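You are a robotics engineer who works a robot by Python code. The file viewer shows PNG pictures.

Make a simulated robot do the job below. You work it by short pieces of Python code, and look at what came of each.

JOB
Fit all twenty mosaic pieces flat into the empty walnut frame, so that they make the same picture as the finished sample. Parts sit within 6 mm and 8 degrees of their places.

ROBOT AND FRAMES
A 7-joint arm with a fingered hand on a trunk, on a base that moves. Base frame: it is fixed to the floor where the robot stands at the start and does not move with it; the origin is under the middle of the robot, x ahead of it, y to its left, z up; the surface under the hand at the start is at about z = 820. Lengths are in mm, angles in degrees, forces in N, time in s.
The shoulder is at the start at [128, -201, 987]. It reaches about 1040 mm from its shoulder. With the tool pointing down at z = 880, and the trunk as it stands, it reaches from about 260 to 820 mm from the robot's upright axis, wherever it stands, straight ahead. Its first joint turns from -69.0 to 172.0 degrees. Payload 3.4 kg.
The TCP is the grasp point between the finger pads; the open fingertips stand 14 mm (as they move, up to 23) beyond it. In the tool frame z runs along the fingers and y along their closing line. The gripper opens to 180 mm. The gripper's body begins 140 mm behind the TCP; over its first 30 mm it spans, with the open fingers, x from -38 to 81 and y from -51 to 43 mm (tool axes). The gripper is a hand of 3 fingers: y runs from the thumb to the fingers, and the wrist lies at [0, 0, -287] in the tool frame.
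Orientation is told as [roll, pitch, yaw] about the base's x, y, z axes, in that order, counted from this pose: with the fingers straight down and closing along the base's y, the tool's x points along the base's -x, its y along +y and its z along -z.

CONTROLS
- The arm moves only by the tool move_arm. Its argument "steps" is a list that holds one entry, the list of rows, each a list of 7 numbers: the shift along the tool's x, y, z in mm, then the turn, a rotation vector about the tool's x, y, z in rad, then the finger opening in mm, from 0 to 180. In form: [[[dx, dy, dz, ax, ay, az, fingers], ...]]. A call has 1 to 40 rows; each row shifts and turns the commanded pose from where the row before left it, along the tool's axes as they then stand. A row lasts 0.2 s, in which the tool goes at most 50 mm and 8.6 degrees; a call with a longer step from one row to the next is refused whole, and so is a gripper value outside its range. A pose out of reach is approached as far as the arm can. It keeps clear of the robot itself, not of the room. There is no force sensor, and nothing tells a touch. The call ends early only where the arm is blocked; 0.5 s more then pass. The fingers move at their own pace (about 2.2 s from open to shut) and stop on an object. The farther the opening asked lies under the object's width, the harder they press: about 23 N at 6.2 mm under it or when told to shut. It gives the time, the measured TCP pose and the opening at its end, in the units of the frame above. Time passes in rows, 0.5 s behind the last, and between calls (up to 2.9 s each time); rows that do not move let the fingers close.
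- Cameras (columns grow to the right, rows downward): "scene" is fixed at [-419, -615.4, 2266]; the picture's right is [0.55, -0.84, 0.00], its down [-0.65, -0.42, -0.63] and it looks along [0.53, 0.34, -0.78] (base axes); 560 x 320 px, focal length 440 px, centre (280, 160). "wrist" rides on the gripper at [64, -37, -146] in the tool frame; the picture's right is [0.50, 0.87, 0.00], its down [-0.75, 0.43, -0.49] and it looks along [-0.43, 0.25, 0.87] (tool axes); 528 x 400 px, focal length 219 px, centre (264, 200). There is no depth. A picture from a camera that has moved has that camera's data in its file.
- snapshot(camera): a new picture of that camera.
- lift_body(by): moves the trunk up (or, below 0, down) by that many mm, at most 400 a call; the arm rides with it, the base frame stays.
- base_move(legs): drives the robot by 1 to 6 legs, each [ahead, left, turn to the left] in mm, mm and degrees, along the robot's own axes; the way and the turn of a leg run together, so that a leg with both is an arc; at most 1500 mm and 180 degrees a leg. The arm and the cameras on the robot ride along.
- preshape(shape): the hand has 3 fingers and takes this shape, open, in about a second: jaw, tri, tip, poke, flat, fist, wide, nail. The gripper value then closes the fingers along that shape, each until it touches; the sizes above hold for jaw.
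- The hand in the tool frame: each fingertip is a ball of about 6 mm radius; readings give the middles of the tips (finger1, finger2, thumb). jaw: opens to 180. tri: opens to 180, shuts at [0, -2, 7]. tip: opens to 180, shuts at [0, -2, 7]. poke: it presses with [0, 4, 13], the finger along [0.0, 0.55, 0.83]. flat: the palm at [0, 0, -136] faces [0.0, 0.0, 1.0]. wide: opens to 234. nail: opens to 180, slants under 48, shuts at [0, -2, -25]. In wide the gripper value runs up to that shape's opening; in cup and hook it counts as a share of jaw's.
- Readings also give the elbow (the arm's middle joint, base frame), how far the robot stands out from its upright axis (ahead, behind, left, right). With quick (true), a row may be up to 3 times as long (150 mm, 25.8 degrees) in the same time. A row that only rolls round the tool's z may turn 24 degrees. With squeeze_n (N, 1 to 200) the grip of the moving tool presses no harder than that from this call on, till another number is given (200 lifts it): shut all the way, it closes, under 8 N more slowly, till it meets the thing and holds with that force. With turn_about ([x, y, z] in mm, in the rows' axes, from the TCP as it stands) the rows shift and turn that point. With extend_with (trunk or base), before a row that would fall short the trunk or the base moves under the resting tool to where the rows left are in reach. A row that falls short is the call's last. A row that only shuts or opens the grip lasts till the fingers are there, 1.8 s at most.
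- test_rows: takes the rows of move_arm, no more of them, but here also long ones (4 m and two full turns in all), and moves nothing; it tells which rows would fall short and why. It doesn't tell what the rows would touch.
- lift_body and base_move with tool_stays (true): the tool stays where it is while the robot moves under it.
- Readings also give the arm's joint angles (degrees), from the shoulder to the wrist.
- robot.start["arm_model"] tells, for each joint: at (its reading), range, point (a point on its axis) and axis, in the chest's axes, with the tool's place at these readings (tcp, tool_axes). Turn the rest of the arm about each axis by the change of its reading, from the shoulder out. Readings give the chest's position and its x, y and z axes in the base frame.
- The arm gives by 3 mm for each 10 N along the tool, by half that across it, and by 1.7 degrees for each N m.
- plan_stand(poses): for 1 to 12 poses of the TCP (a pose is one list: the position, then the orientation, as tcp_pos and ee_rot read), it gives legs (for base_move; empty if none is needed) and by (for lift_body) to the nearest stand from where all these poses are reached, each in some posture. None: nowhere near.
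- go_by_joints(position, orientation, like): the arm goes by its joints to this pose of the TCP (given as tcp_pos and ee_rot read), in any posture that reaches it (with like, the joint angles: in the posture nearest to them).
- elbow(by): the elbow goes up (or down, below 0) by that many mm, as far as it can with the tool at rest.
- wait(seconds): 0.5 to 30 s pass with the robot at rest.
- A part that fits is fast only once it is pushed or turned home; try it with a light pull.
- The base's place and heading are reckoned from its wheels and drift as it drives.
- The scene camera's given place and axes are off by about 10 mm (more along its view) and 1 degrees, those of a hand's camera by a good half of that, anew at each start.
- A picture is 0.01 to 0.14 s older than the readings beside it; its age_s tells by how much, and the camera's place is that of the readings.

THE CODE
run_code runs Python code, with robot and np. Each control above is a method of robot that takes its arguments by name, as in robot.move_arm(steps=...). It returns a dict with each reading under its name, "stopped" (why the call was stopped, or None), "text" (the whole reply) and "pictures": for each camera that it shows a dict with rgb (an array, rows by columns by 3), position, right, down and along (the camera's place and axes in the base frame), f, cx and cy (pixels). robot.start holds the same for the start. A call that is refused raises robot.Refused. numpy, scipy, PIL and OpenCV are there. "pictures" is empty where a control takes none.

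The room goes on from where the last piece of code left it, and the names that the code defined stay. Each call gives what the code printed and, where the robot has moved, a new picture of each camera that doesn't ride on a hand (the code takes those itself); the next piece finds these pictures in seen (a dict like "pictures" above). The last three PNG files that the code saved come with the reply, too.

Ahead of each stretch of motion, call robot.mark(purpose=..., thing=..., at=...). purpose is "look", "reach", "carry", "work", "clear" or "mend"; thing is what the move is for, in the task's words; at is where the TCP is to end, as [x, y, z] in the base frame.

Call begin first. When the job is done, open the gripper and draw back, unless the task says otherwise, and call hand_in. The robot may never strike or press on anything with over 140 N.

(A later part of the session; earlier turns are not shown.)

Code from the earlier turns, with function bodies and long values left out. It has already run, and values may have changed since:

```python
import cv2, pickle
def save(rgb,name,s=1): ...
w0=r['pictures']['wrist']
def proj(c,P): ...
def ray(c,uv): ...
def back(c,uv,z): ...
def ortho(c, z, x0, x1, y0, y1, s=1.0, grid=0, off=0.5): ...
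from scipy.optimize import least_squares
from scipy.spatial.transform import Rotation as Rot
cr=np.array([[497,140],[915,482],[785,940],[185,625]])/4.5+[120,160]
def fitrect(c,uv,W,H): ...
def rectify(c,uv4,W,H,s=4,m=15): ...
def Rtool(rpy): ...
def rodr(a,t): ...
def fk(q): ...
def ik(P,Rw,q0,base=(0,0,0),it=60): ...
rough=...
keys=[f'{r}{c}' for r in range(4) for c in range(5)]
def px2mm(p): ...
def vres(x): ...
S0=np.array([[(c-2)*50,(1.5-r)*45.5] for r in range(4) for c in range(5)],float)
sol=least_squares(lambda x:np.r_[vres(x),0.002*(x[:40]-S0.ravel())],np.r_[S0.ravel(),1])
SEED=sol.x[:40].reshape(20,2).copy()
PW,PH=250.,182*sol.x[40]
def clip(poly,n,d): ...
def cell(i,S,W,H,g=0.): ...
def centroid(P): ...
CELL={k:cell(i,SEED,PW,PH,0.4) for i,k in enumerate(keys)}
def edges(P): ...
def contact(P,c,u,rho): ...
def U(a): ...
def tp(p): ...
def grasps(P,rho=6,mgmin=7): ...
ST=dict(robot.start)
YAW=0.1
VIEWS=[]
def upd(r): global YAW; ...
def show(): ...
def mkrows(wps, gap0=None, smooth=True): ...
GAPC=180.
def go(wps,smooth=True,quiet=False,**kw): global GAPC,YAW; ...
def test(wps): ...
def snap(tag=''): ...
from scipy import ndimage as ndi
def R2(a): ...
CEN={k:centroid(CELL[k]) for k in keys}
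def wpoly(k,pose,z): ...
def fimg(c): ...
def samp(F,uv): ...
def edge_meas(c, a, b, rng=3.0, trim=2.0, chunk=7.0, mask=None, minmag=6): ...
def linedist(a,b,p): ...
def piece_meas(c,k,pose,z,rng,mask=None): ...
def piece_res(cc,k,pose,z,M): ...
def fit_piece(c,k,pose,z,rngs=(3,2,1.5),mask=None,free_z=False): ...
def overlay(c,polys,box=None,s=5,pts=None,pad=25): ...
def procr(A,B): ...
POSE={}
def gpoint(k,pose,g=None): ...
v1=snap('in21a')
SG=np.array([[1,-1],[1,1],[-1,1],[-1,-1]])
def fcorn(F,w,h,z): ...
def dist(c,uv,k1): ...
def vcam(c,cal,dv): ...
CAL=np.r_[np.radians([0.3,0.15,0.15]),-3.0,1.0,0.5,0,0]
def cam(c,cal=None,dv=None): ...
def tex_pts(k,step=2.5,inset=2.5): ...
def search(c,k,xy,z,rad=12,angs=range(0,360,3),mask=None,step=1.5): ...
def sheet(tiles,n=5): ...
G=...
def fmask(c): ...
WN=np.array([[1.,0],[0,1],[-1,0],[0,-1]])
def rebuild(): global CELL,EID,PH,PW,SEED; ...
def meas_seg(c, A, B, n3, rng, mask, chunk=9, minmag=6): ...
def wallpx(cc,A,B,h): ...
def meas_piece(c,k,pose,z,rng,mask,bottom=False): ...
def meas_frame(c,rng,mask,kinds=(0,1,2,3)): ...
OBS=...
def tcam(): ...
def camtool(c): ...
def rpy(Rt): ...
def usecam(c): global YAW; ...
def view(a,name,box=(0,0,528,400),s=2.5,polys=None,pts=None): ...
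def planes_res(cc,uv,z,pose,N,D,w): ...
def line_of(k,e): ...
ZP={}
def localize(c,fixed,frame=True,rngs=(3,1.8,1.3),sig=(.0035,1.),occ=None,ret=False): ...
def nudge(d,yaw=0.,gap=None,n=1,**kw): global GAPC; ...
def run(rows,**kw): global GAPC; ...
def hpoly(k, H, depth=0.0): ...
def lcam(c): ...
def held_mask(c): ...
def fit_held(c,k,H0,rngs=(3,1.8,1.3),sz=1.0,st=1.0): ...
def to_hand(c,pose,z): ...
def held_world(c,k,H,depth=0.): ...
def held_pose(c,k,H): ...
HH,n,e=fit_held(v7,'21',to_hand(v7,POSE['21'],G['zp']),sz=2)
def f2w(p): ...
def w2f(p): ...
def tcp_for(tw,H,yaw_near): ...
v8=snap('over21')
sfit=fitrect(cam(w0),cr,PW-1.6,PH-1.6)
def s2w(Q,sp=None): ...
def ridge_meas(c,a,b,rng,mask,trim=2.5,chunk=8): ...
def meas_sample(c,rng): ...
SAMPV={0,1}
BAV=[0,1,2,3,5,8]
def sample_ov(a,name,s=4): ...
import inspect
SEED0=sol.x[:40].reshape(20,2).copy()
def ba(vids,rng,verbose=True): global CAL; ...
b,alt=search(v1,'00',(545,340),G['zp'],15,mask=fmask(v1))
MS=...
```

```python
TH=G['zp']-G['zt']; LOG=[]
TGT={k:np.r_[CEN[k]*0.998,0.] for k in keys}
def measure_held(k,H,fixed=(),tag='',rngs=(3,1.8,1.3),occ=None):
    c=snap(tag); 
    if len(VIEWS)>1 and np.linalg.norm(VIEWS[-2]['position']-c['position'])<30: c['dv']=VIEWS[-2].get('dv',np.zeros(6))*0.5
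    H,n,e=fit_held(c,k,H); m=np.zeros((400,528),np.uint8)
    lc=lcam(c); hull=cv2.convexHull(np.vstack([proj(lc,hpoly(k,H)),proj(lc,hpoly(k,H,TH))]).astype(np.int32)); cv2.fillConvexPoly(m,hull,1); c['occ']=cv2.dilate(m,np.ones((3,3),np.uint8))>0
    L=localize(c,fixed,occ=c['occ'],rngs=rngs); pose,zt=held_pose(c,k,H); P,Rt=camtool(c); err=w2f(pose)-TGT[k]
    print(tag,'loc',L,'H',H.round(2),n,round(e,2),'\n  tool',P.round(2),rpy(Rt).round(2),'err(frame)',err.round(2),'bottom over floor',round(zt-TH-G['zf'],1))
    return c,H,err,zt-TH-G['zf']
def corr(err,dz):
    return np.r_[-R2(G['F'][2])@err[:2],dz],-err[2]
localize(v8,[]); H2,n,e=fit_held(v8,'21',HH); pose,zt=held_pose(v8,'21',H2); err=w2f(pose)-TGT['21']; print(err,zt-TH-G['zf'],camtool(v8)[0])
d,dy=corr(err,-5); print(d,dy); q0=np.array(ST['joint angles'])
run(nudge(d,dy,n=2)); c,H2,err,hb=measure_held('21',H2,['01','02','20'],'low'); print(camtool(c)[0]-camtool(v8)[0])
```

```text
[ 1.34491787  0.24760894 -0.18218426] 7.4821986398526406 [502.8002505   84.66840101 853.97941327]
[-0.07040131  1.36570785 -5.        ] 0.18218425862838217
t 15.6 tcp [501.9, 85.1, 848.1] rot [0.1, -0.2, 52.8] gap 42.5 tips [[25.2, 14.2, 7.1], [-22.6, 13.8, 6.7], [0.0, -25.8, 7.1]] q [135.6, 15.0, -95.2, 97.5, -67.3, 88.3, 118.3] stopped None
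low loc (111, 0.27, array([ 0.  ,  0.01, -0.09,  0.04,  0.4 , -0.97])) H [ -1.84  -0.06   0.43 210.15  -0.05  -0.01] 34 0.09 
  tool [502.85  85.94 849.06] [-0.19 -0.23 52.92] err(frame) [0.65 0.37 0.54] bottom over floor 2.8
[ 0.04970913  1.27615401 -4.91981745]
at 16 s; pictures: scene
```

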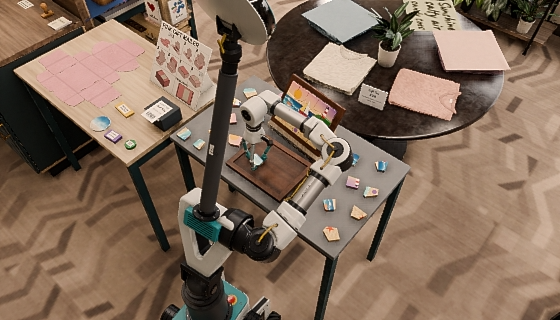

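```python
Hs=[]
for a in (7,8,9):
    H,n,e=fit_held(VIEWS[a],'21',H2,sz=3); Hs.append(H); print(a,H.round(2),n,round(e,3),proj(lcam(VIEWS[a]),hpoly('21',H)).mean(0).round(2))
tiles=[]
for a in (7,8,9):
    c=VIEWS[a]; tiles.append(overlay(c,[held_world(c,'21',Hs[1])],box=[220,135,320,240],s=4.4))
save(np.hstack(tiles),'a.png')
d=np.abs(VIEWS[9]['rgb'].astype(int)-VIEWS[8]['rgb']).astype(np.uint8); save(np.clip(d[120:280,170:370]*3.,0,255),'b.png',5)
```

```text
7 [ -1.42   0.41   0.48 209.29  -0.23   0.11] 34 0.088 [269.77 187.19]
8 [ -1.51   0.4    0.25 209.44   0.09  -0.2 ] 34 0.087 [269.81 186.98]
9 [ -1.86  -0.07   0.47 210.15  -0.08   0.03] 34 0.084 [269.5  186.43]
at 16 s; pictures: a.png, b.png
```

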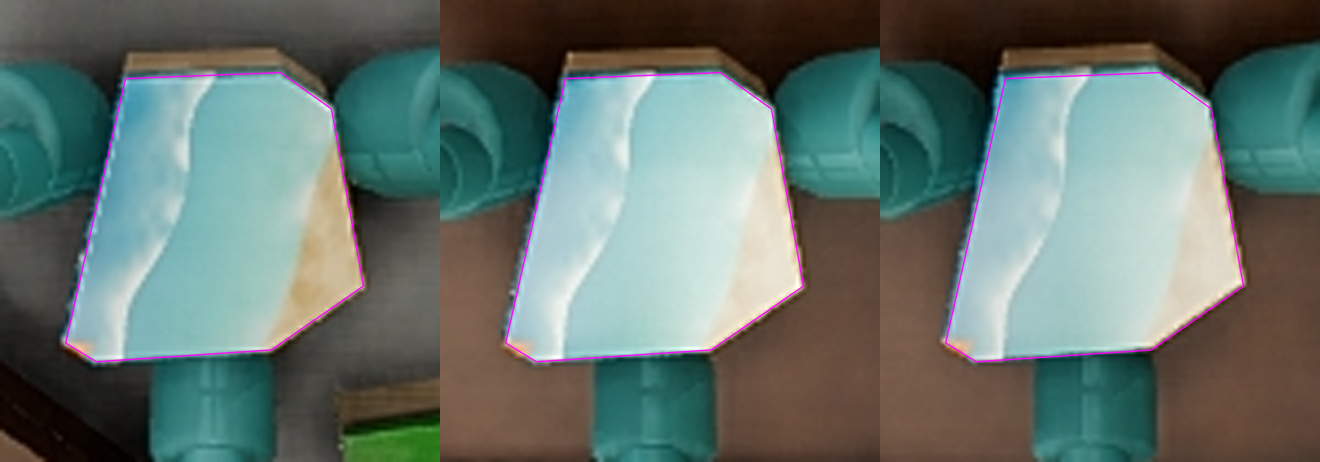

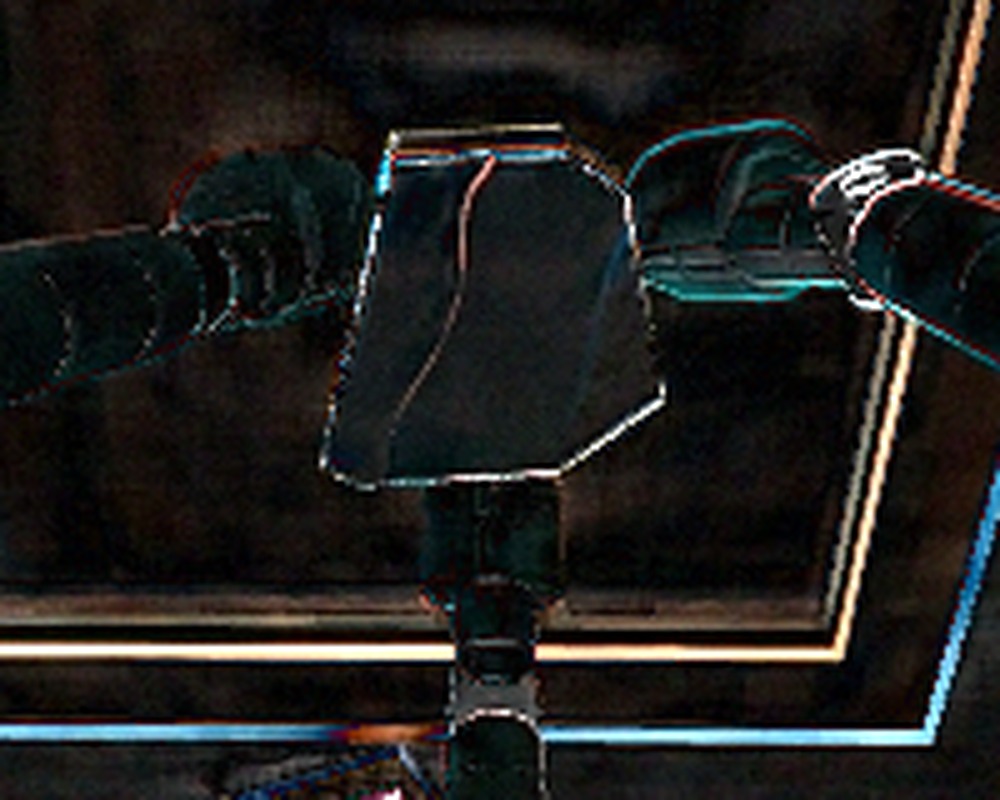

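```python
d,dy=corr(err,-2.3); run(nudge(d,dy,n=1)); c,H2,err,hb=measure_held('21',H2,['01','02','20'],'set')
robot.mark(purpose='clear',thing='mosaic piece (teal sea, row 3 column 2)',at=[float(v) for v in ST['tcp_pos']])
run(nudge([0,0,0],gap=56))
ZPL=G['zf']+TH
def measure_placed(ks,fixed=(),tag='rel',c=None,guess=None,rngs=(3,1.8,1.3)):
    if c is None:
        c=snap(tag)
        if np.linalg.norm(VIEWS[-2]['position']-c['position'])<30: c['dv']=VIEWS[-2].get('dv',np.zeros(6))*0.5
    L=localize(c,fixed,rngs=rngs); print('loc',L,camtool(c)[0].round(2))
    for k in ks:
        p0=POSE.get(k+'p',f2w(TGT[k])); p,z,e,n=fit_piece(c,k,p0,ZPL,mask=fmask(c),rngs=rngs); POSE[k+'p']=p; ZP[k+'p']=ZPL
        print(k,'err',(w2f(p)-TGT[k]).round(2),'rms',round(e,2),n)
    return c
c=measure_placed(['21'],['01','02','20']); view(len(VIEWS)-1,'a.png',box=(190,120,350,270),s=6,polys=[wpoly('21',f2w(TGT['21']),ZPL)])
```

```text
t 16.3 tcp [502.5, 85.6, 846.9] rot [0.1, -0.2, 52.2] gap 42.5 tips [[24.9, 12.9, 7.7], [-22.6, 13.8, 6.7], [0.0, -25.8, 7.1]] q [135.5, 14.9, -95.3, 97.5, -67.3, 88.0, 118.8] stopped None
set loc (111, 0.32, array([ 0.03, -0.03, -0.07,  0.95,  0.25,  0.47])) H [ -1.85  -0.3    0.75 210.56   0.4    0.5 ] 34 0.07 
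  tool [502.72  86.8  847.04] [-0.15 -0.24 52.42] err(frame) [-0.04  0.23  0.46] bottom over floor 1.1
t 18.0 tcp [501.9, 85.6, 844.2] rot [0.1, -0.2, 52.2] gap 49.8 tips [[24.6, 14.7, 6.4], [-22.5, 13.2, 5.9], [0.5, -29.0, 6.0]] q [135.4, 15.0, -95.4, 97.7, -67.4, 87.9, 118.9] stopped None
loc (115, 0.34, array([ 0.01,  0.06, -0.03,  0.37, -0.05,  1.08])) [502.38  86.23 845.77]
21 err [1.63 1.17 0.04] rms 0.48 14
at 18 s; pictures: scene, a.png
```

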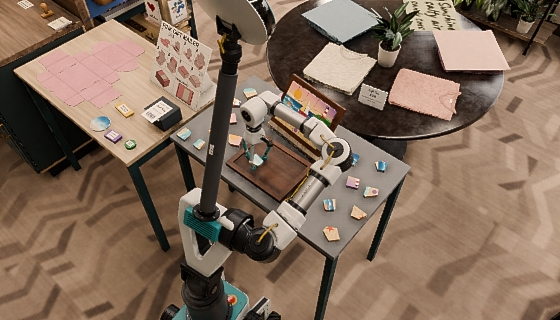

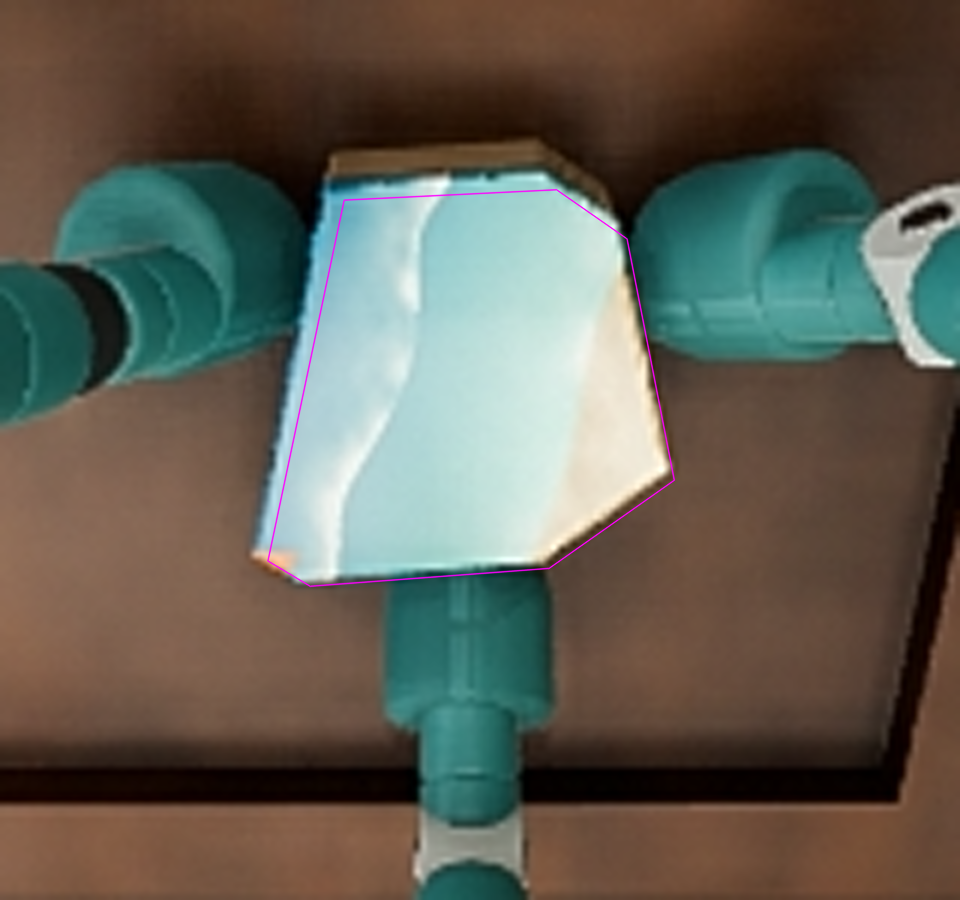

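```python
c=VIEWS[-1]; H,n,e=fit_held(c,'21',H2,sz=5,st=3); print(H.round(2),n,e,held_pose(c,'21',H),ZPL)
c2=snap('again'); c2['dv']=c['dv'].copy(); print(localize(c2,['01','02','20']),camtool(c2)[0]); H,n,e=fit_held(c2,'21',H,sz=5,st=3); print(H.round(2),n,e,held_pose(c2,'21',H))
tiles=[]
for a in (8,10,11,12):
    c=VIEWS[a]; tiles.append(overlay(c,[],box=[195,130,355,260],s=4,pts=proj(tcam(),c['tips'])))
save(sheet(tiles,2),'a.png')
```

```text
[ -2.42  -2.16   2.23 211.01   0.25   0.4 ] 34 0.07783700496503157 (array([502.58666494,  82.97985676, -96.58052204]), np.float64(847.9856460193614)) 846.6901925700739
(115, 0.34, array([ 0.01,  0.06, -0.03,  0.37, -0.05,  1.08])) [502.38235036  86.22523211 845.7650808 ]
[ -2.42  -2.17   2.24 211.     0.22   0.4 ] 34 0.07852872113375159 (array([502.58765114,  82.97045429, -96.58970114]), np.float64(848.0014897362987))
at 18 s; pictures: a.png
```

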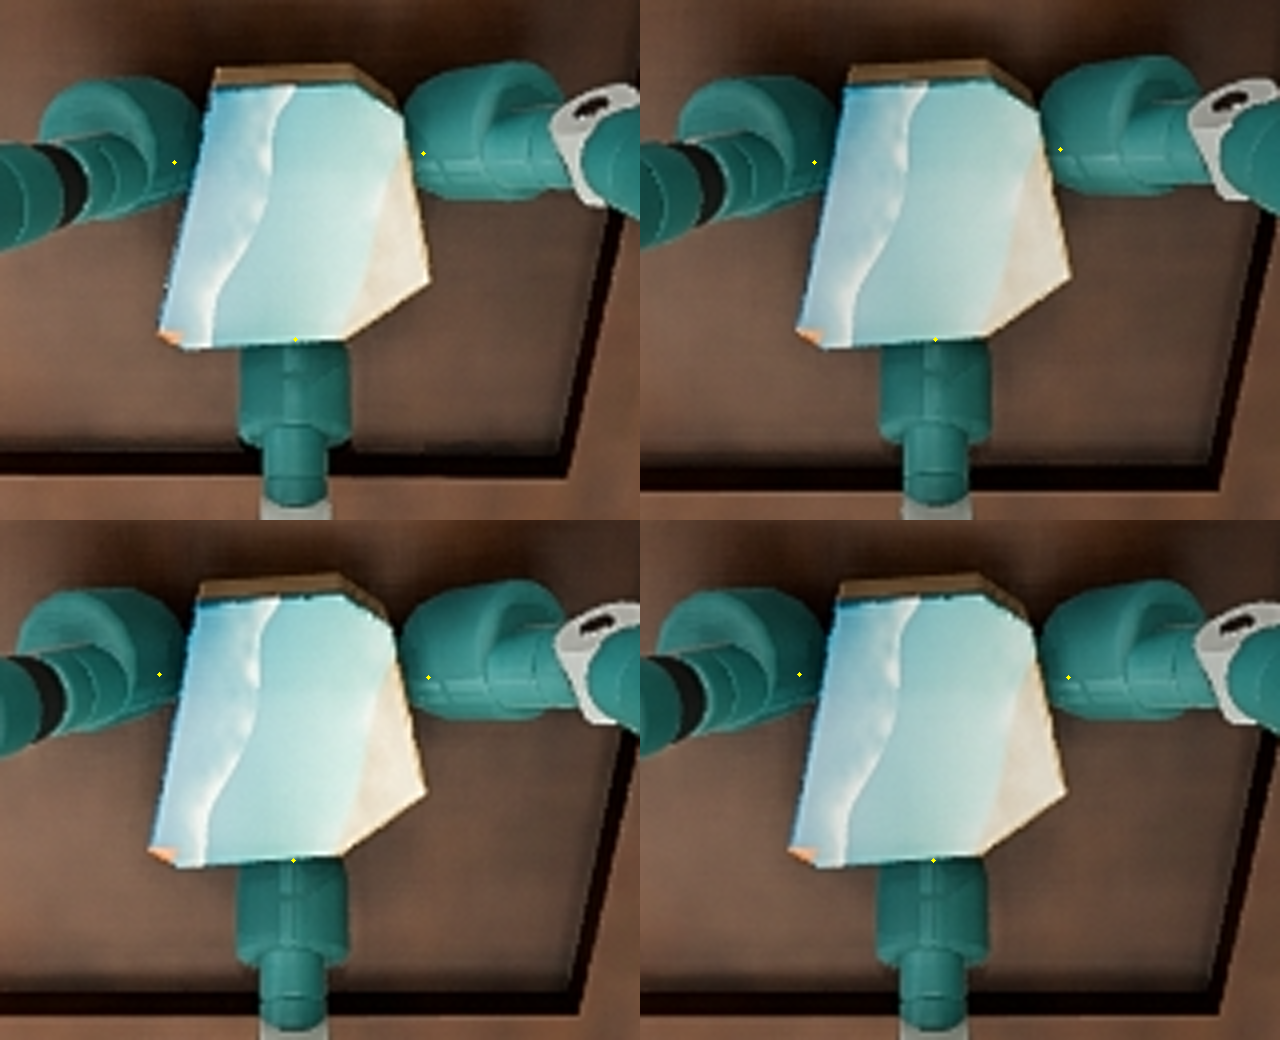

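```python
run(nudge([0,0,3],gap=56))
c=measure_placed(['21'],['01','02','20']); H,n,e=fit_held(c,'21',to_hand(c,POSE['21p'],ZPL),sz=5,st=3); print(H.round(2),n,e,held_pose(c,'21',H))
view(len(VIEWS)-1,'a.png',box=(190,120,350,270),s=6,polys=[wpoly('21',f2w(TGT['21']),ZPL)],pts=proj(tcam(),c['tips']))
```

```text
t 18.9 tcp [502.3, 86.0, 848.4] rot [0.1, -0.2, 52.2] gap 55.7 tips [[31.4, 17.9, 7.5], [-29.6, 17.7, 7.8], [0.2, -35.0, 8.3]] q [135.6, 15.0, -95.2, 97.5, -67.2, 88.2, 118.8] stopped None
loc (119, 0.27, array([-0.01, -0.03, -0.03,  0.14, -0.97, -0.86])) [502.77  86.21 849.03]
21 err [1.71 1.39 1.17] rms 0.47 24
[  -2.61   -1.87   -1.12 -149.06    0.55    0.15] 34 0.10013429192541008 (array([502.62002551,  83.04126494, -96.64109415]), np.float64(847.8946420630376))
at 19 s; pictures: scene, a.png
```

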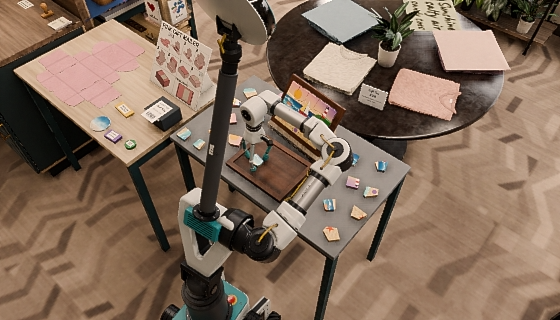

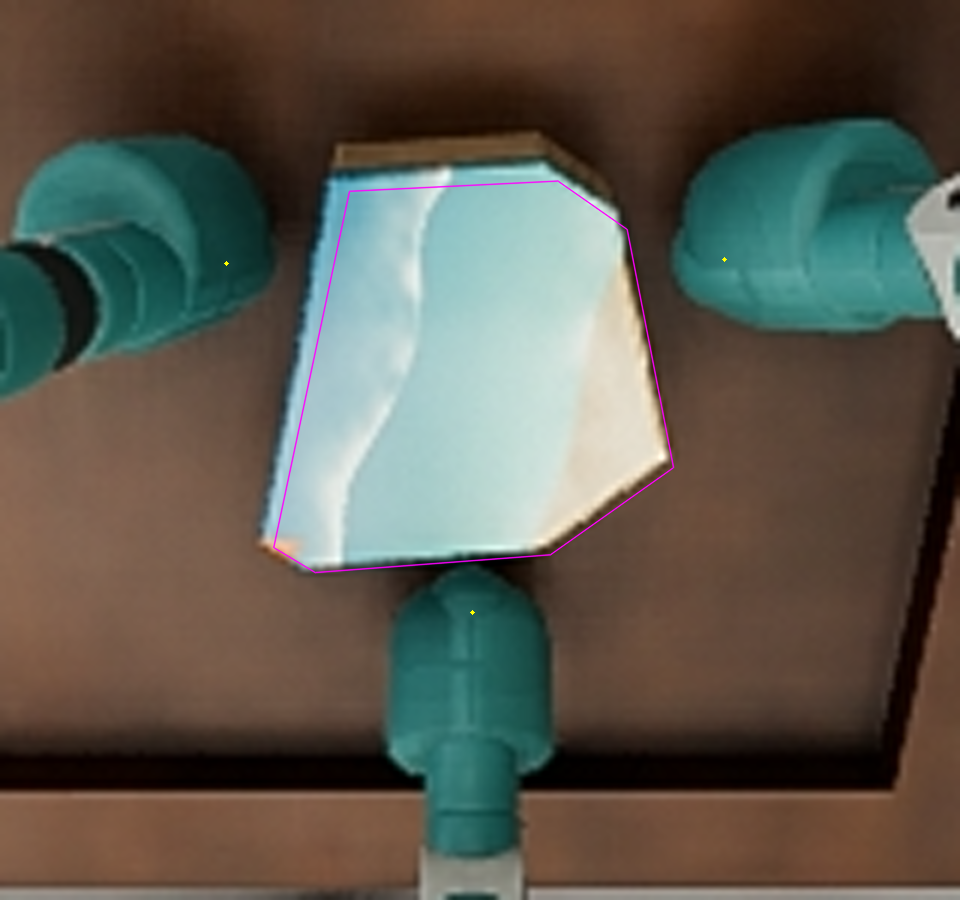

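```python
robot.mark(purpose='mend',thing='mosaic piece (teal sea, row 3 column 2)',at=[502.6,85.5,852.])
run(nudge([0,-0.5,3.2],gap=56)+nudge([0,0,0],gap=0),squeeze_n=4)
H0=np.array([-1.5,0.3,-4.5,210,0,0]); c,H2,err,hb=measure_held('21',H0,['01','02','20'],'regrip')
print(fit_held(c,'21',H2,sz=5,st=3))
view(len(VIEWS)-1,'a.png',box=(190,120,350,270),s=6,polys=[held_world(c,'21',H2)],pts=proj(tcam(),c['tips']))
```

```text
t 20.4 tcp [501.5, 84.8, 851.1] rot [0.1, -0.2, 52.2] gap 41.2 tips [[23.9, 15.1, 6.9], [-22.8, 13.8, 7.0], [0.3, -26.7, 6.4]] q [135.8, 15.1, -95.0, 97.4, -67.0, 88.5, 118.7] stopped None
regrip loc (112, 0.23, array([-0.03, -0.11, -0.09,  0.78,  0.58, -0.01])) H [ -1.8   -0.05  -4.19 210.21   0.64  -0.04] 32 0.08 
  tool [502.38  85.69 852.09] [-0.1  -0.24 52.41] err(frame) [ 0.85 -0.13  0.1 ] bottom over floor 1.2
(array([ -1.79063902,  -0.05506023,  -4.19893978, 210.2274898 ,   0.76629764,  -0.01735879]), 32, 0.0865248907517015)
at 20 s; pictures: scene, a.png
```

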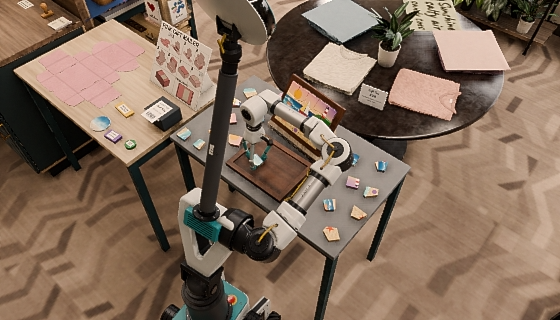

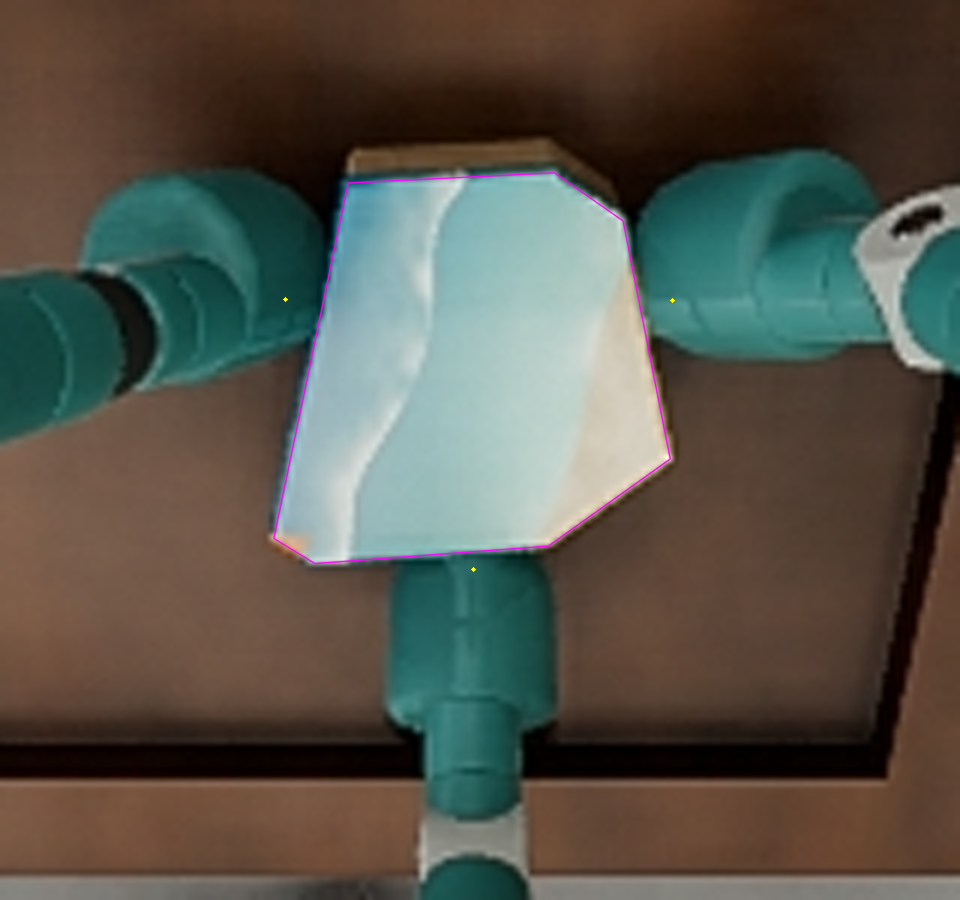

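```python
d,dy=corr(err,10); run(nudge(d,dy,n=2)); c,H2,err,hb=measure_held('21',H2,['01','02','20'],'lifted')
```

```text
t 21.3 tcp [501.4, 86.4, 860.9] rot [0.1, -0.2, 52.2] gap 41.1 tips [[23.9, 15.1, 6.9], [-22.8, 13.8, 7.0], [0.3, -26.7, 6.4]] q [136.5, 14.8, -94.4, 96.7, -66.2, 89.3, 118.5] stopped None
lifted loc (114, 0.21, array([ 0.  , -0.04, -0.08,  0.37,  0.43,  0.33])) H [ -1.82  -0.03  -4.31 210.38   0.82  -0.06] 32 0.08 
  tool [501.97  87.25 861.83] [-0.12 -0.25 52.45] err(frame) [-0.65 -0.78  0.31] bottom over floor 10.8
at 21 s; pictures: scene
```

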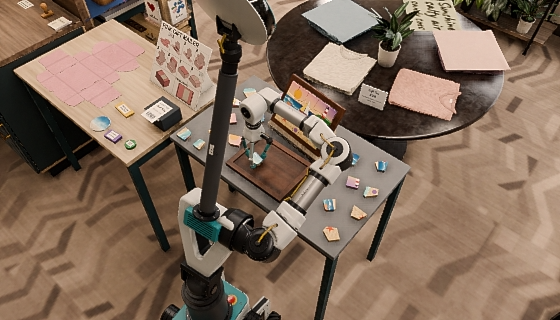

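```python
d,dy=corr(err,-1); print(d,dy); P0=camtool(c)[0]; run(nudge(d,dy,n=1)); c,H2,err,hb=measure_held('21',H2,['01','02','20'],'corr'); print(camtool(c)[0]-P0)
```

```text
[ 0.68702854 -0.74756674 -1.        ] -0.3112659621087914
t 21.8 tcp [502.3, 86.0, 861.0] rot [0.1, -0.2, 51.8] gap 41.1 tips [[23.9, 15.1, 6.9], [-22.8, 13.8, 7.0], [0.3, -26.7, 6.4]] q [136.4, 15.0, -94.5, 96.7, -66.3, 89.2, 118.8] stopped None
corr loc (112, 0.21, array([ 0.03, -0.1 , -0.02, -0.05, -0.14, -0.3 ])) H [ -1.82  -0.03  -4.25 210.26   0.68   0.03] 32 0.09 
  tool [503.05  86.21 861.06] [-0.05 -0.26 51.96] err(frame) [ 0.24  0.42 -0.3 ] bottom over floor 10.1
[ 1.08050257 -1.04066689 -0.77639839]
at 22 s; pictures: scene
```

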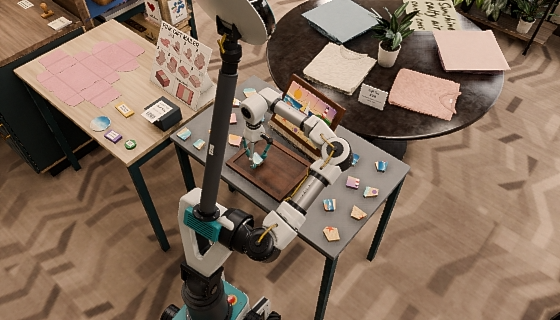

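```python
robot.mark(purpose='clear',thing='mosaic piece (teal sea, row 3 column 2)',at=[float(v) for v in ST['tcp_pos']])
run(nudge([0,0,0],gap=52))
ZPL=847.5; POSE.pop('21p'); c=measure_placed(['21'],['01','02','20']); H,n,e=fit_held(c,'21',to_hand(c,POSE['21p'],ZPL),sz=5,st=3); print(H.round(2),n,e,held_pose(c,'21',H))
view(len(VIEWS)-1,'a.png',box=(190,120,350,270),s=6,polys=[wpoly('21',f2w(TGT['21']),ZPL)],pts=proj(tcam(),c['tips']))
```

```text
t 23.0 tcp [502.3, 85.9, 861.0] rot [0.1, -0.2, 51.8] gap 51.6 tips [[27.8, 17.2, 8.4], [-28.0, 15.9, 7.2], [0.0, -33.2, 8.5]] q [136.4, 15.0, -94.5, 96.7, -66.3, 89.2, 118.8] stopped None
loc (114, 0.24, array([ 0.05, -0.05, -0.02,  0.04, -0.17, -0.3 ])) [503.06  86.16 861.09]
21 err [ 1.63  0.57 -0.5 ] rms 0.29 23
[  -3.04   -0.74  -13.29 -149.96    0.72    0.62] 32 0.07908039099602276 (array([501.70543212,  83.37315875, -98.01810483]), np.float64(847.7856117961725))
at 23 s; pictures: scene, a.png
```

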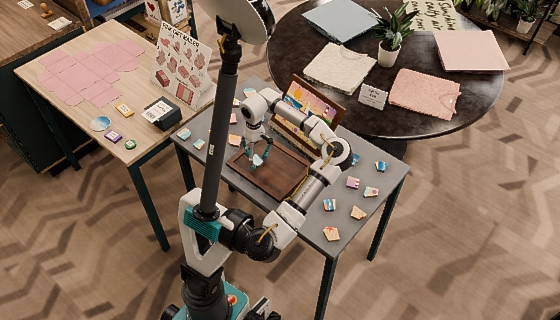

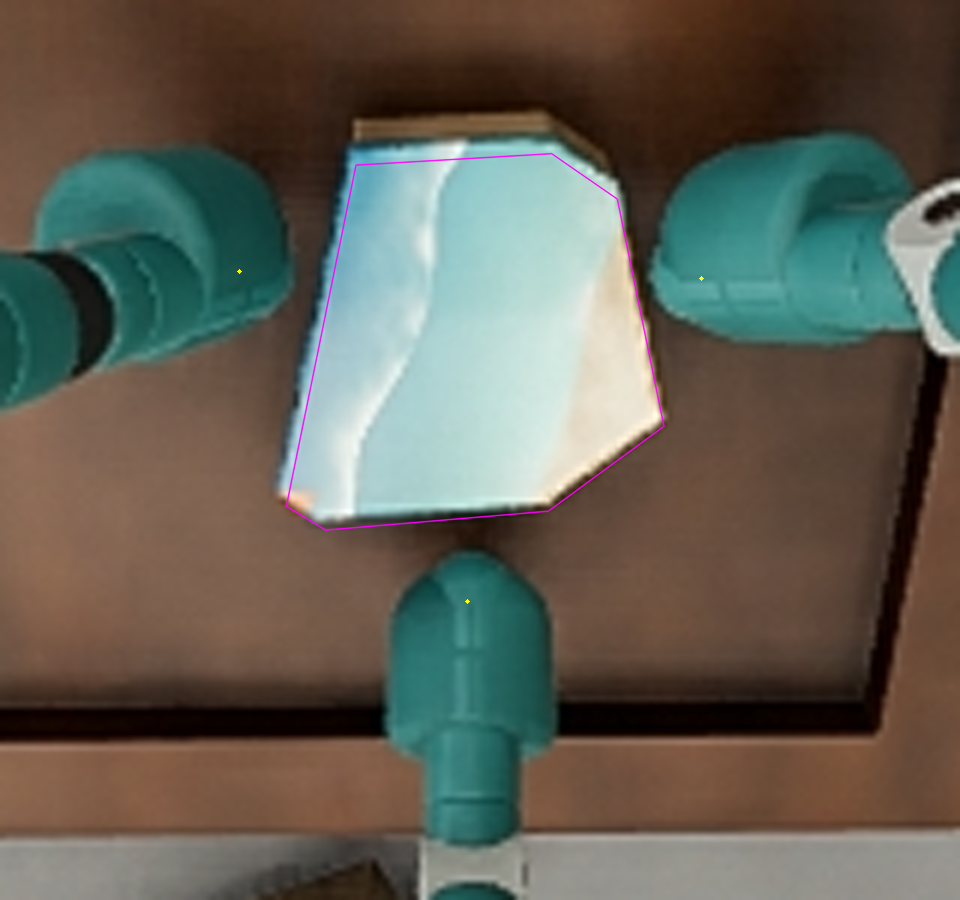

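```python
G['zq']=847.7; ZPL=G['zq']; ZP['21p']=ZPL; PLACED=['21']; POSE['21p']=fit_piece(VIEWS[-1],'21',POSE['21p'],ZPL,mask=fmask(VIEWS[-1]))[0]
GR={k:grasps(CELL[k],4.8) for k in keys}
def fpoly(k,p): return (CELL[k]-CEN[k])@R2(p[2]).T+p[:2]
def cur(k): return w2f(POSE[k+'p'])
def pdist(P,X):
    t,n,L,d=edges(P); X=np.atleast_2d(X); inside=((X@n.T-d)<0).all(1)
    s=np.clip(((X[:,None]-P)*t).sum(-1),0,L); D=np.linalg.norm(X[:,None]-(P+s[...,None]*t),axis=-1).min(1); return np.where(inside,-D,D)
def sep(A,B):
    t,n,L,d=edges(A); a=((B@n.T).min(0)-d).max(); t,n,L,d=edges(B); return max(a,((A@n.T).min(0)-d).max())
def wallgap(A): return np.array([G['fi'][j%2]/2-(A@WN[j]).max() for j in range(4)])
def clearances(k,p,others=None):
    A=fpoly(k,p); out={o:round(float(sep(A,fpoly(o,cur(o)))),2) for o in (others or PLACED) if o!=k and np.linalg.norm(CEN[o]-CEN[k])<85}
    out={o:v for o,v in out.items() if v<6}; out.update({'RTLB'[j]:round(float(w),2) for j,w in enumerate(wallgap(A)) if w<8}); return out
def under(k,g,p):
    # what lies under the fingers: 2 neighbour, 1 rim, 0 floor
    lv=[]
    for i in range(3):
        u=U(g['th']+120*i+p[2]); c0=R2(p[2])@(g['c']-CEN[k])+p[:2]; X=np.array([c0+u*(g['r']+dr) for dr in(9,14)]); l=0
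        if (np.abs(X)+13>G['fi']/2).any(): l=1
        for o in PLACED:
            if o!=k and pdist(fpoly(o,cur(o)),X).min()<14: l=2
        lv.append(l)
    return lv
def basepose(): return tuple(ST['robot x, y, heading']-np.array([-2.2,-3.0,0.2]))
def qnow(): return np.radians(ST['joint angles'])
def yawopts(k,g,pose=None):
    pose=POSE[k] if pose is None else pose; gp=gpoint(k,pose,g); tw=f2w(TGT[k]); tg=gpoint(k,tw,g); y0=(pose[2]+g['th']-30)%120; dy=(tw[2]-pose[2]+180)%360-180; out=[]
    qa,ea,_=ik([*gp,845],Rtool([0,0,110]),qnow(),basepose(),40); qb,eb,_=ik([*tg,860],Rtool([0,0,110]),qnow(),basepose(),40)
    for yp in y0+120*np.arange(-1,4):
        for d in {dy,dy-360*np.sign(dy)} if abs(dy)>150 else {dy}:
            a=np.degrees(qa[6])+110-yp; b=np.degrees(qb[6])+110-yp-d
            if max(abs(a),abs(b))<160: out.append((round(float(abs(yp-YAW)+abs(d))),round(float(yp),1),round(float(yp+d),1),round(a),round(b)))
    return sorted(out),round(ea,1),round(eb,1)
def gshow(k,n=4):
    last=[]
    for i,g in enumerate(GR[k]):
        if all(abs((g['th']-t+60)%120-60)>10 for t in last):
            last.append(g['th']); print(k,'#',i,'th',g['th'],'sc',round(g['sc'],1),'gap',round(2*(g['r']-6),1),g['ang'].round(0),'mg',round(g['mg'],1),'gapn',round(g['gapn']),'under',under(k,g,TGT[k]),yawopts(k,g) if k in POSE and len(last)<3 else '')
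            if len(last)>=n: break
for k,xy in(('31',(500,-375)),('11',(765,-350))):
    sc_=dict(seen['scene']); sc_['dv']=np.zeros(6)
so=ortho(seen['scene'],836,280,900,-470,-60,1.8,50); save(so,'a.png')
print(cur('21')-TGT['21'])
for k in('30','10','32'): gshow(k)
```

```text
[ 1.70614     0.55034282 -0.53014489]
30 # 0 th 4 sc 35.2 gap 49.5 [-21. -18.  26.] mg 11.5 gapn 164 under [0, 1, 1] ([(340, 254.4, 116.5, -124, 60)], np.float64(0.0), np.float64(0.0))
30 # 11 th 46 sc 38.9 gap 55.4 [ -5.  14. -16.] mg 4.6 gapn 139 under [2, 1, 1] ([(262, 176.4, 38.5, -45, 137)], np.float64(0.0), np.float64(0.0))
30 # 23 th 113 sc 53.9 gap 50.5 [ -7.  37. -10.] mg 6.4 gapn 164 under [1, 1, 0] 
30 # 29 th 88 sc 62.2 gap 53.7 [ 18. -28.  15.] mg 3.6 gapn 163 under [0, 1, 1] 
10 # 0 th 59 sc 63.3 gap 45.7 [ 22.   1. -27.] mg 3.3 gapn 169 under [0, 1, 2] ([(91, 6.1, 51.5, 131, 112), (120, 126.1, 171.5, 11, -8), (240, 246.1, 291.5, -109, -128)], np.float64(0.0), np.float64(0.0))
10 # 2 th 85 sc 65.3 gap 48.3 [ -4. -25.  -2.] mg 3.4 gapn 143 under [0, 1, 2] ([(65, 32.1, 77.5, 106, 87), (146, 152.1, 197.5, -14, -33), (266, 272.1, 317.5, -134, -153)], np.float64(0.0), np.float64(0.0))
10 # 7 th 32 sc 68.8 gap 48.4 [15. 28.  0.] mg 3.8 gapn 134 under [0, 1, 0] 
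10 # 32 th 43 sc 77.5 gap 46.7 [  4.  17. -11.] mg -0.0 gapn 134 under [0, 1, 2] 
32 # 0 th 95 sc 26.5 gap 39.5 [-13. -12.  24.] mg 18.6 gapn 155 under [0, 1, 0] ([(267, 203.3, 87.5, -93, 87)], np.float64(0.0), np.float64(0.0))
32 # 17 th 106 sc 37.9 gap 40.2 [-24. -23.  13.] mg 13.8 gapn 155 under [2, 1, 0] ([(278, 214.3, 98.5, -104, 76)], np.float64(0.0), np.float64(0.0))
32 # 26 th 84 sc 48.1 gap 40.6 [-2. -1. 35.] mg 13.1 gapn 155 under [0, 0, 1] 
32 # 41 th 117 sc 65.3 gap 43.0 [-35. -34.   2.] mg 6.4 gapn 155 under [2, 1, 0]
at 23 s; pictures: a.png
```

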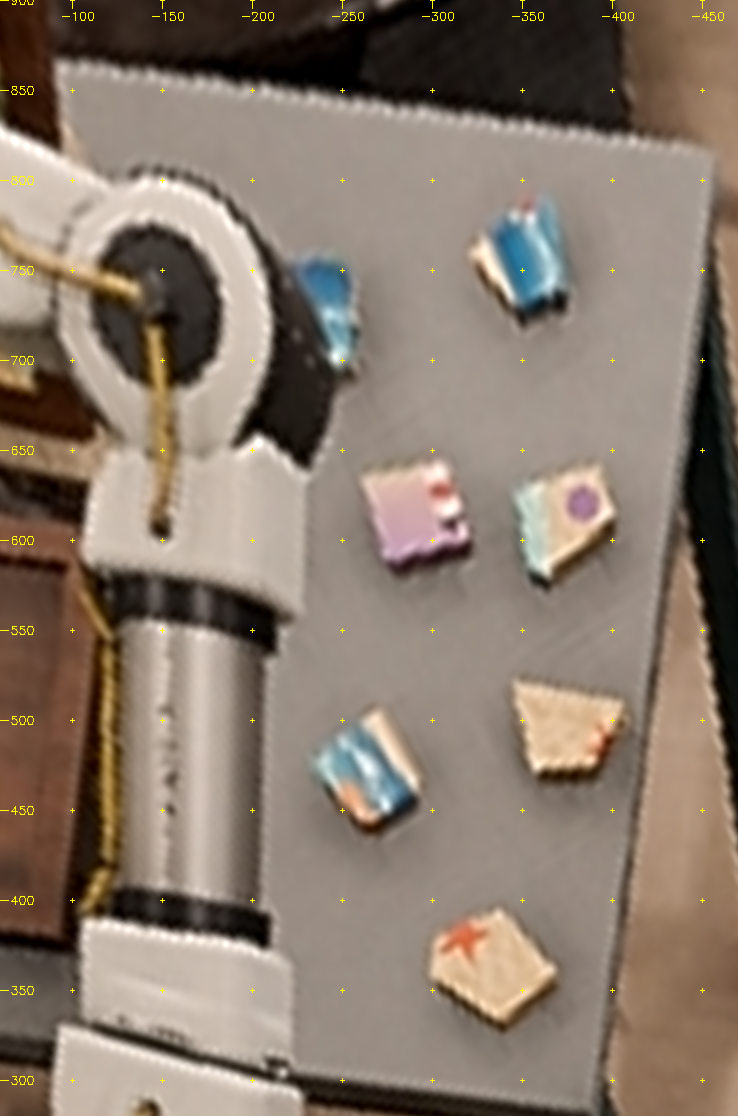

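```python
src_=inspect.getsource(ba)
src_=src_.replace("G['zp']+(G['zf']-G['zt'])*(len(k)>2)","(G['zq'] if len(k)>2 else G['zp'])").replace("MP[:,8]*(g['zf']-g['zt'])","MP[:,8]*(g['zq']-g['zp'])").replace("'zp','g'","'zp','zq','g'").replace("(g['zt']-822.5)/0.7]","(g['zt']-822.5)/0.7,(g['zq']-847.5)/2]").replace("m|c.get('focc',False)","m")
BA_SRC=src_; exec(src_)
def hullmask(cc,W,h,dil=2):
    m=np.zeros((400,528),np.uint8); Q=np.vstack([W,W-[0,0,h]])
    if ((Q-cc['position'])@cc['along']).min()<30: return m>0
    cv2.fillConvexPoly(m,cv2.convexHull(np.clip(proj(cc,Q),-2000,2000).astype(np.int32)),1); return cv2.dilate(m,np.ones((2*dil+1,2*dil+1),np.uint8))>0
_mf=meas_frame
def meas_frame(c,rng,mask,kinds=(0,1,2,3)):
    if 'focc' not in c: return _mf(c,rng,mask,kinds)
    return _mf(c,rng,mask|c['focc'],(1,))+_mf(c,rng,mask|c['focc0'],(0,2,3))
def setocc(c):
    cc=cam(c); m=np.zeros((400,528),bool); m0=m.copy()
    for o in PLACED:
        W=wpoly(o,POSE[o+'p'],G['zq']); m|=hullmask(cc,W,TH,2); m0|=hullmask(cc,W,G['zq']-G['zr'],1)
    c['focc']=m; c['focc0']=m0
def edge_meas(c,a,b,rng=3.,trim=2.,chunk=7.,mask=None,minmag=6):
    L=np.linalg.norm(b-a)
    if L<2*trim+3 or L>3000: return []
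    t=(b-a)/L; n=np.array([t[1],-t[0]]); F=fimg(c); out=[]
    nc=max(1,int(round((L-2*trim)/chunk))); bs=np.linspace(trim,L-trim,nc+1); o=np.arange(-rng-1,rng+1.01,0.25)
    for i in range(nc):
        s=np.linspace(bs[i],bs[i+1],9); uv=a+s[:,None,None]*t+o[None,:,None]*n
        if uv[...,0].min()<1 or uv[...,1].min()<1 or uv[...,0].max()>F.shape[1]-1 or uv[...,1].max()>F.shape[0]-1: continue
        if mask is not None and mask[uv[...,1].astype(int),uv[...,0].astype(int)].any(): continue
        pr=samp(F,uv).mean(0); dg=ndi.gaussian_filter1d(pr,2.0,axis=0,order=1,mode='nearest'); g=np.linalg.norm(dg,axis=1)*4
        if SIGNED[0]: g=g*(dg.sum(1)>0)   # n points into the piece: it must get brighter that way
        w=g*np.exp(-0.5*(o/(rng*0.9))**2); j=w[2:-2].argmax()+2
        while 1<j<len(o)-2 and max(g[j-1],g[j+1])>g[j]: j+=1 if g[j+1]>g[j-1] else -1
        if j<=2 or j>=len(o)-3 or g[j]<minmag: continue
        d=0.5*(g[j-1]-g[j+1])/(g[j-1]-2*g[j]+g[j+1]); out.append((a+s.mean()*t+(o[j]+0.25*d)*n,g[j],s.mean()/L))
    return out
SIGNED=[False]
class signed:
    def __enter__(s): SIGNED[0]=True
    def __exit__(s,*a): SIGNED[0]=False
for a in (2,3,4,5,6):
    c=VIEWS[a]; localize(c,['21','14','24','10','30']); H,n,e=fit_held(c,'21',to_hand(c,POSE['21'],G['zp']),sz=5); print(a,(held_pose(c,'21',H)[1]-G['zp']).round(2),H[4:].round(2),n)
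c=VIEWS[-1]
with signed(): print(fit_piece(c,'21',POSE['21p'],ZPL,mask=fmask(c)),POSE['21p'])
# scene camera offset from known pieces, then the two unknown poses
sc=dict(seen['scene']); 
def search_scene(k,xy,rad=12):
    so=ortho(sc,834,xy[0]-60,xy[0]+60,xy[1]-60,xy[1]+60,2); pc=dict(rgb=np.pad(so,((0,160),(0,288),(0,0))),position=np.array([xy[0],xy[1],G['zp']+10000.]),right=np.array([0,-1.,0]),down=np.array([-1.,0,0]),along=np.array([0,0,-1.]),f=20000.,cx=120,cy=120)
    global cam; old=cam; cam=lambda c,*a:c
    try: return search(pc,k,xy,G['zp'],rad)
    finally: cam=old
for k,xy in(('30',(362,-332)),('10',(477,-265)),('32',(612,-372)),('04',(615,-290)),('31',(497,-375)),('11',(755,-352))):
    b,alt=search_scene(k,xy); print(k,b.round(2),alt.round(2)[[0,3]],(POSE[k]-b[1:4]).round(1) if k in POSE else '')
    if k not in POSE: POSE[k]=b[1:4].copy()
```

```text
2 0.37 [0.77 0.09] 26
3 -0.19 [ 0.48 -0.18] 32
4 -0.29 [ 0.53 -0.38] 33
5 -0.14 [ 0.02 -0.43] 34
6 -0.33 [ 0.46 -0.17] 34
(array([501.87013808,  83.37447918, -98.0111225 ]), np.float64(847.7), 0.25701671523872255, 23) [501.86959187  83.37408253 -98.0109428 ]
30 [   1.25  366.5  -332.     42.      0.84    0.81] [  0.65 228.  ] [ 10.4 -10.4  -1.6]
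10 [   1.15  474.   -263.5   219.      0.73    0.85] [ 0.84 36.  ] [ 11.  -10.9  -1.9]
32 [   1.22  615.   -372.     18.      0.82    0.8 ] [  0.63 351.  ] [ 10.5 -11.9   0.3]
04 [   1.18  618.   -290.    108.      0.76    0.83] [  0.66 198.  ] [  9.7 -12.4  -2.2]
31 [   1.15  498.5  -373.5    78.      0.89    0.53] [  0.72 330.  ] 
11 [   1.03  761.   -349.     24.      0.57    0.92] [  0.95 228.  ]
at 23 s; pictures: none, as the robot has not moved
```

```python
for k in('31','11'): POSE[k]+=[10.5,-11.5,-1]
def yawopts(k,g,pose=None):
    pose=POSE[k] if pose is None else pose; gp=gpoint(k,pose,g); tw=f2w(TGT[k]); tg=gpoint(k,tw,g); y0=(pose[2]+g['th']-30)%120; dy=(tw[2]-pose[2]+180)%360-180; out=[]
    qa,ea,_=ik([*gp,845],Rtool([0,0,110]),qnow(),basepose(),60); qb,eb,_=ik([*tg,860],Rtool([0,0,110]),qnow(),basepose(),60)
    for yp in y0+120*np.arange(-2,4):
        for d in (dy,dy-360*np.sign(dy)):
            a=np.degrees(qa[6])+110-yp; b=np.degrees(qb[6])+110-yp-d
            if max(abs(a),abs(b))<162: out.append((round(float(abs(yp-YAW)+abs(d))),round(float(yp),1),round(float(yp+d),1),round(a),round(b)))
    return sorted(out),round(float(ea),1),round(float(eb),1)
ONTABLE=[k for k in keys if k not in PLACED]
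def visible(c,k,z=None,maxd=420):
    cc=cam(c); W=wpoly(k[:2],POSE[k],z or G['zp']); d=W-cc['position']
    if (d@cc['along']).min()<40 or np.linalg.norm(d.mean(0))>maxd: return False
    uv=proj(cc,W); ok=(uv[:,0]>2)&(uv[:,0]<526)&(uv[:,1]>2)&(uv[:,1]<398)
    return sum(not fmask(c)[int(v),int(u)] for u,v in uv[ok])>=2
SEENOK=set(k for v in BAV for k in OBS[v])
ZH=872.; CUR={}
def reach(k,g,yp,via=(),name='',extra=15):
    gp=gpoint(k,POSE[k],g); op=2*(g['r']-6)+extra+3; usecam(VIEWS[-1]); P=np.array(ST['tcp_pos']); CUR.update(k=k,g=g,op=op,name=name)
    robot.mark(purpose='reach',thing='mosaic piece (%s)'%name,at=[float(gp[0]),float(gp[1]),842.])
    pts=[P[:2]]+[np.array(v[:2],float) for v in via]+[gp]; Ls=np.cumsum([0]+[np.linalg.norm(b-a) for a,b in zip(pts[:-1],pts[1:])]); u0=(pts[1]-pts[0])/Ls[1]; u1=(pts[-1]-pts[-2])/(Ls[-1]-Ls[-2])
    Y=lambda s:YAW+(yp-YAW)*s/Ls[-1]
    w=([(P[0],P[1],max(P[2]+8,872),YAW,GAPC,14)] if P[2]<880 else [])+[(*(pts[0]+u0*25),895,Y(25),GAPC+(op-GAPC)*.2,32)]
    w+=[(v[0],v[1],v[2] if len(v)>2 else 898,Y(Ls[i+1]),op,45) for i,v in enumerate(via)]+[(*(gp-u1*25),893,Y(Ls[-1]-15),op,45),(*gp,ZH,yp,op,22)]
    t=test(w)
    if 'every row' not in t: print(t); return
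    go(w); return hover_fit()
def hover_fit(do_ba=True):
    k=CUR['k']; c=snap('hov'+k); a=len(VIEWS)-1; setocc(c); vis=[o for o in ONTABLE if o in POSE and visible(c,o)]
    for o in vis:
        if o not in SEENOK or o==k:
            b,alt=search(c,o,POSE[o][:2],G['zp'],6,np.arange(-8,9,2)+POSE[o][2],fmask(c),1.0); print(o,'search',(b[1:4]-POSE[o]).round(1),b[4:].round(2))
            if o not in SEENOK:
                if b[4]>0.6: POSE[o]=b[1:4].copy(); SEENOK.add(o)
    vis=[o for o in vis if o in SEENOK]; OBS[a]=vis; print(vis,localize(c,vis,rngs=(4,2.5,1.5)))
    if do_ba: BAV.append(a); ba(BAV,2,False); ba(BAV,1.4)
    view(a,'a.png',s=2); return c
g=GR['30'][0]; print(yawopts('30',g))
```

```text
([(260, 14.4, 236.5, 116, -60), (340, 254.4, 116.5, -124, 60)], 0.0, 0.0)
at 23 s; pictures: none, as the robot has not moved
```

```python
c=reach('30',g,14.4,name='starfish, bottom left corner')
```

```text
rows 14 err [-0.6  2.6  2.6] 0.3
t 26.3 tcp [377.8, -339.7, 874.6] rot [-0.1, 0.1, 14.7] gap 66.3 tips [[33.6, 20.4, 7.7], [-34.5, 19.9, 7.6], [0.0, -40.1, 6.5]] q [144.2, 87.2, -91.9, 127.3, -69.2, 113.4, 119.8] stopped None
30 search [-3.  1.  0.] [0.97 0.88]
31 search [-3.  1.  2.] [0.95 0.62]
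['10', '14', '24', '30', '31'] (50, 0.44, array([-0.07, -0.15,  0.02,  2.53,  0.55,  0.1 ]))
n 603 375 121 med [0.45, 0.28, 0.37] out [13, 0, 0] cal [ 0.38 -0.32  0.07] [-2.391  1.845 -0.33  -0.   ] sd [0.06 0.07 0.1 ] [0.5  0.59 0.83]
{'F': ([521.72, 26.45, -97.64], [0.56, 0.56, 0.1]), 'fi': ([251.43, 185.97], [0.48, 0.32]), 'fo': ([293.88, 228.56], [0.51, 0.39]), 'zr': (841.2, 0.7), 'zf': (832.48, 0.7), 'zt': (822.45, 0.69), 'zp': (836.64, 0.69), 'zq': (847.5, 2.0), 'g': (0.79, 0.08), 'bias': (0.16, 0.04), 'P': ([250.79, 184.83], [0.66, 0.51])} max seed move 3.8
at 26 s; pictures: scene, a.png
```

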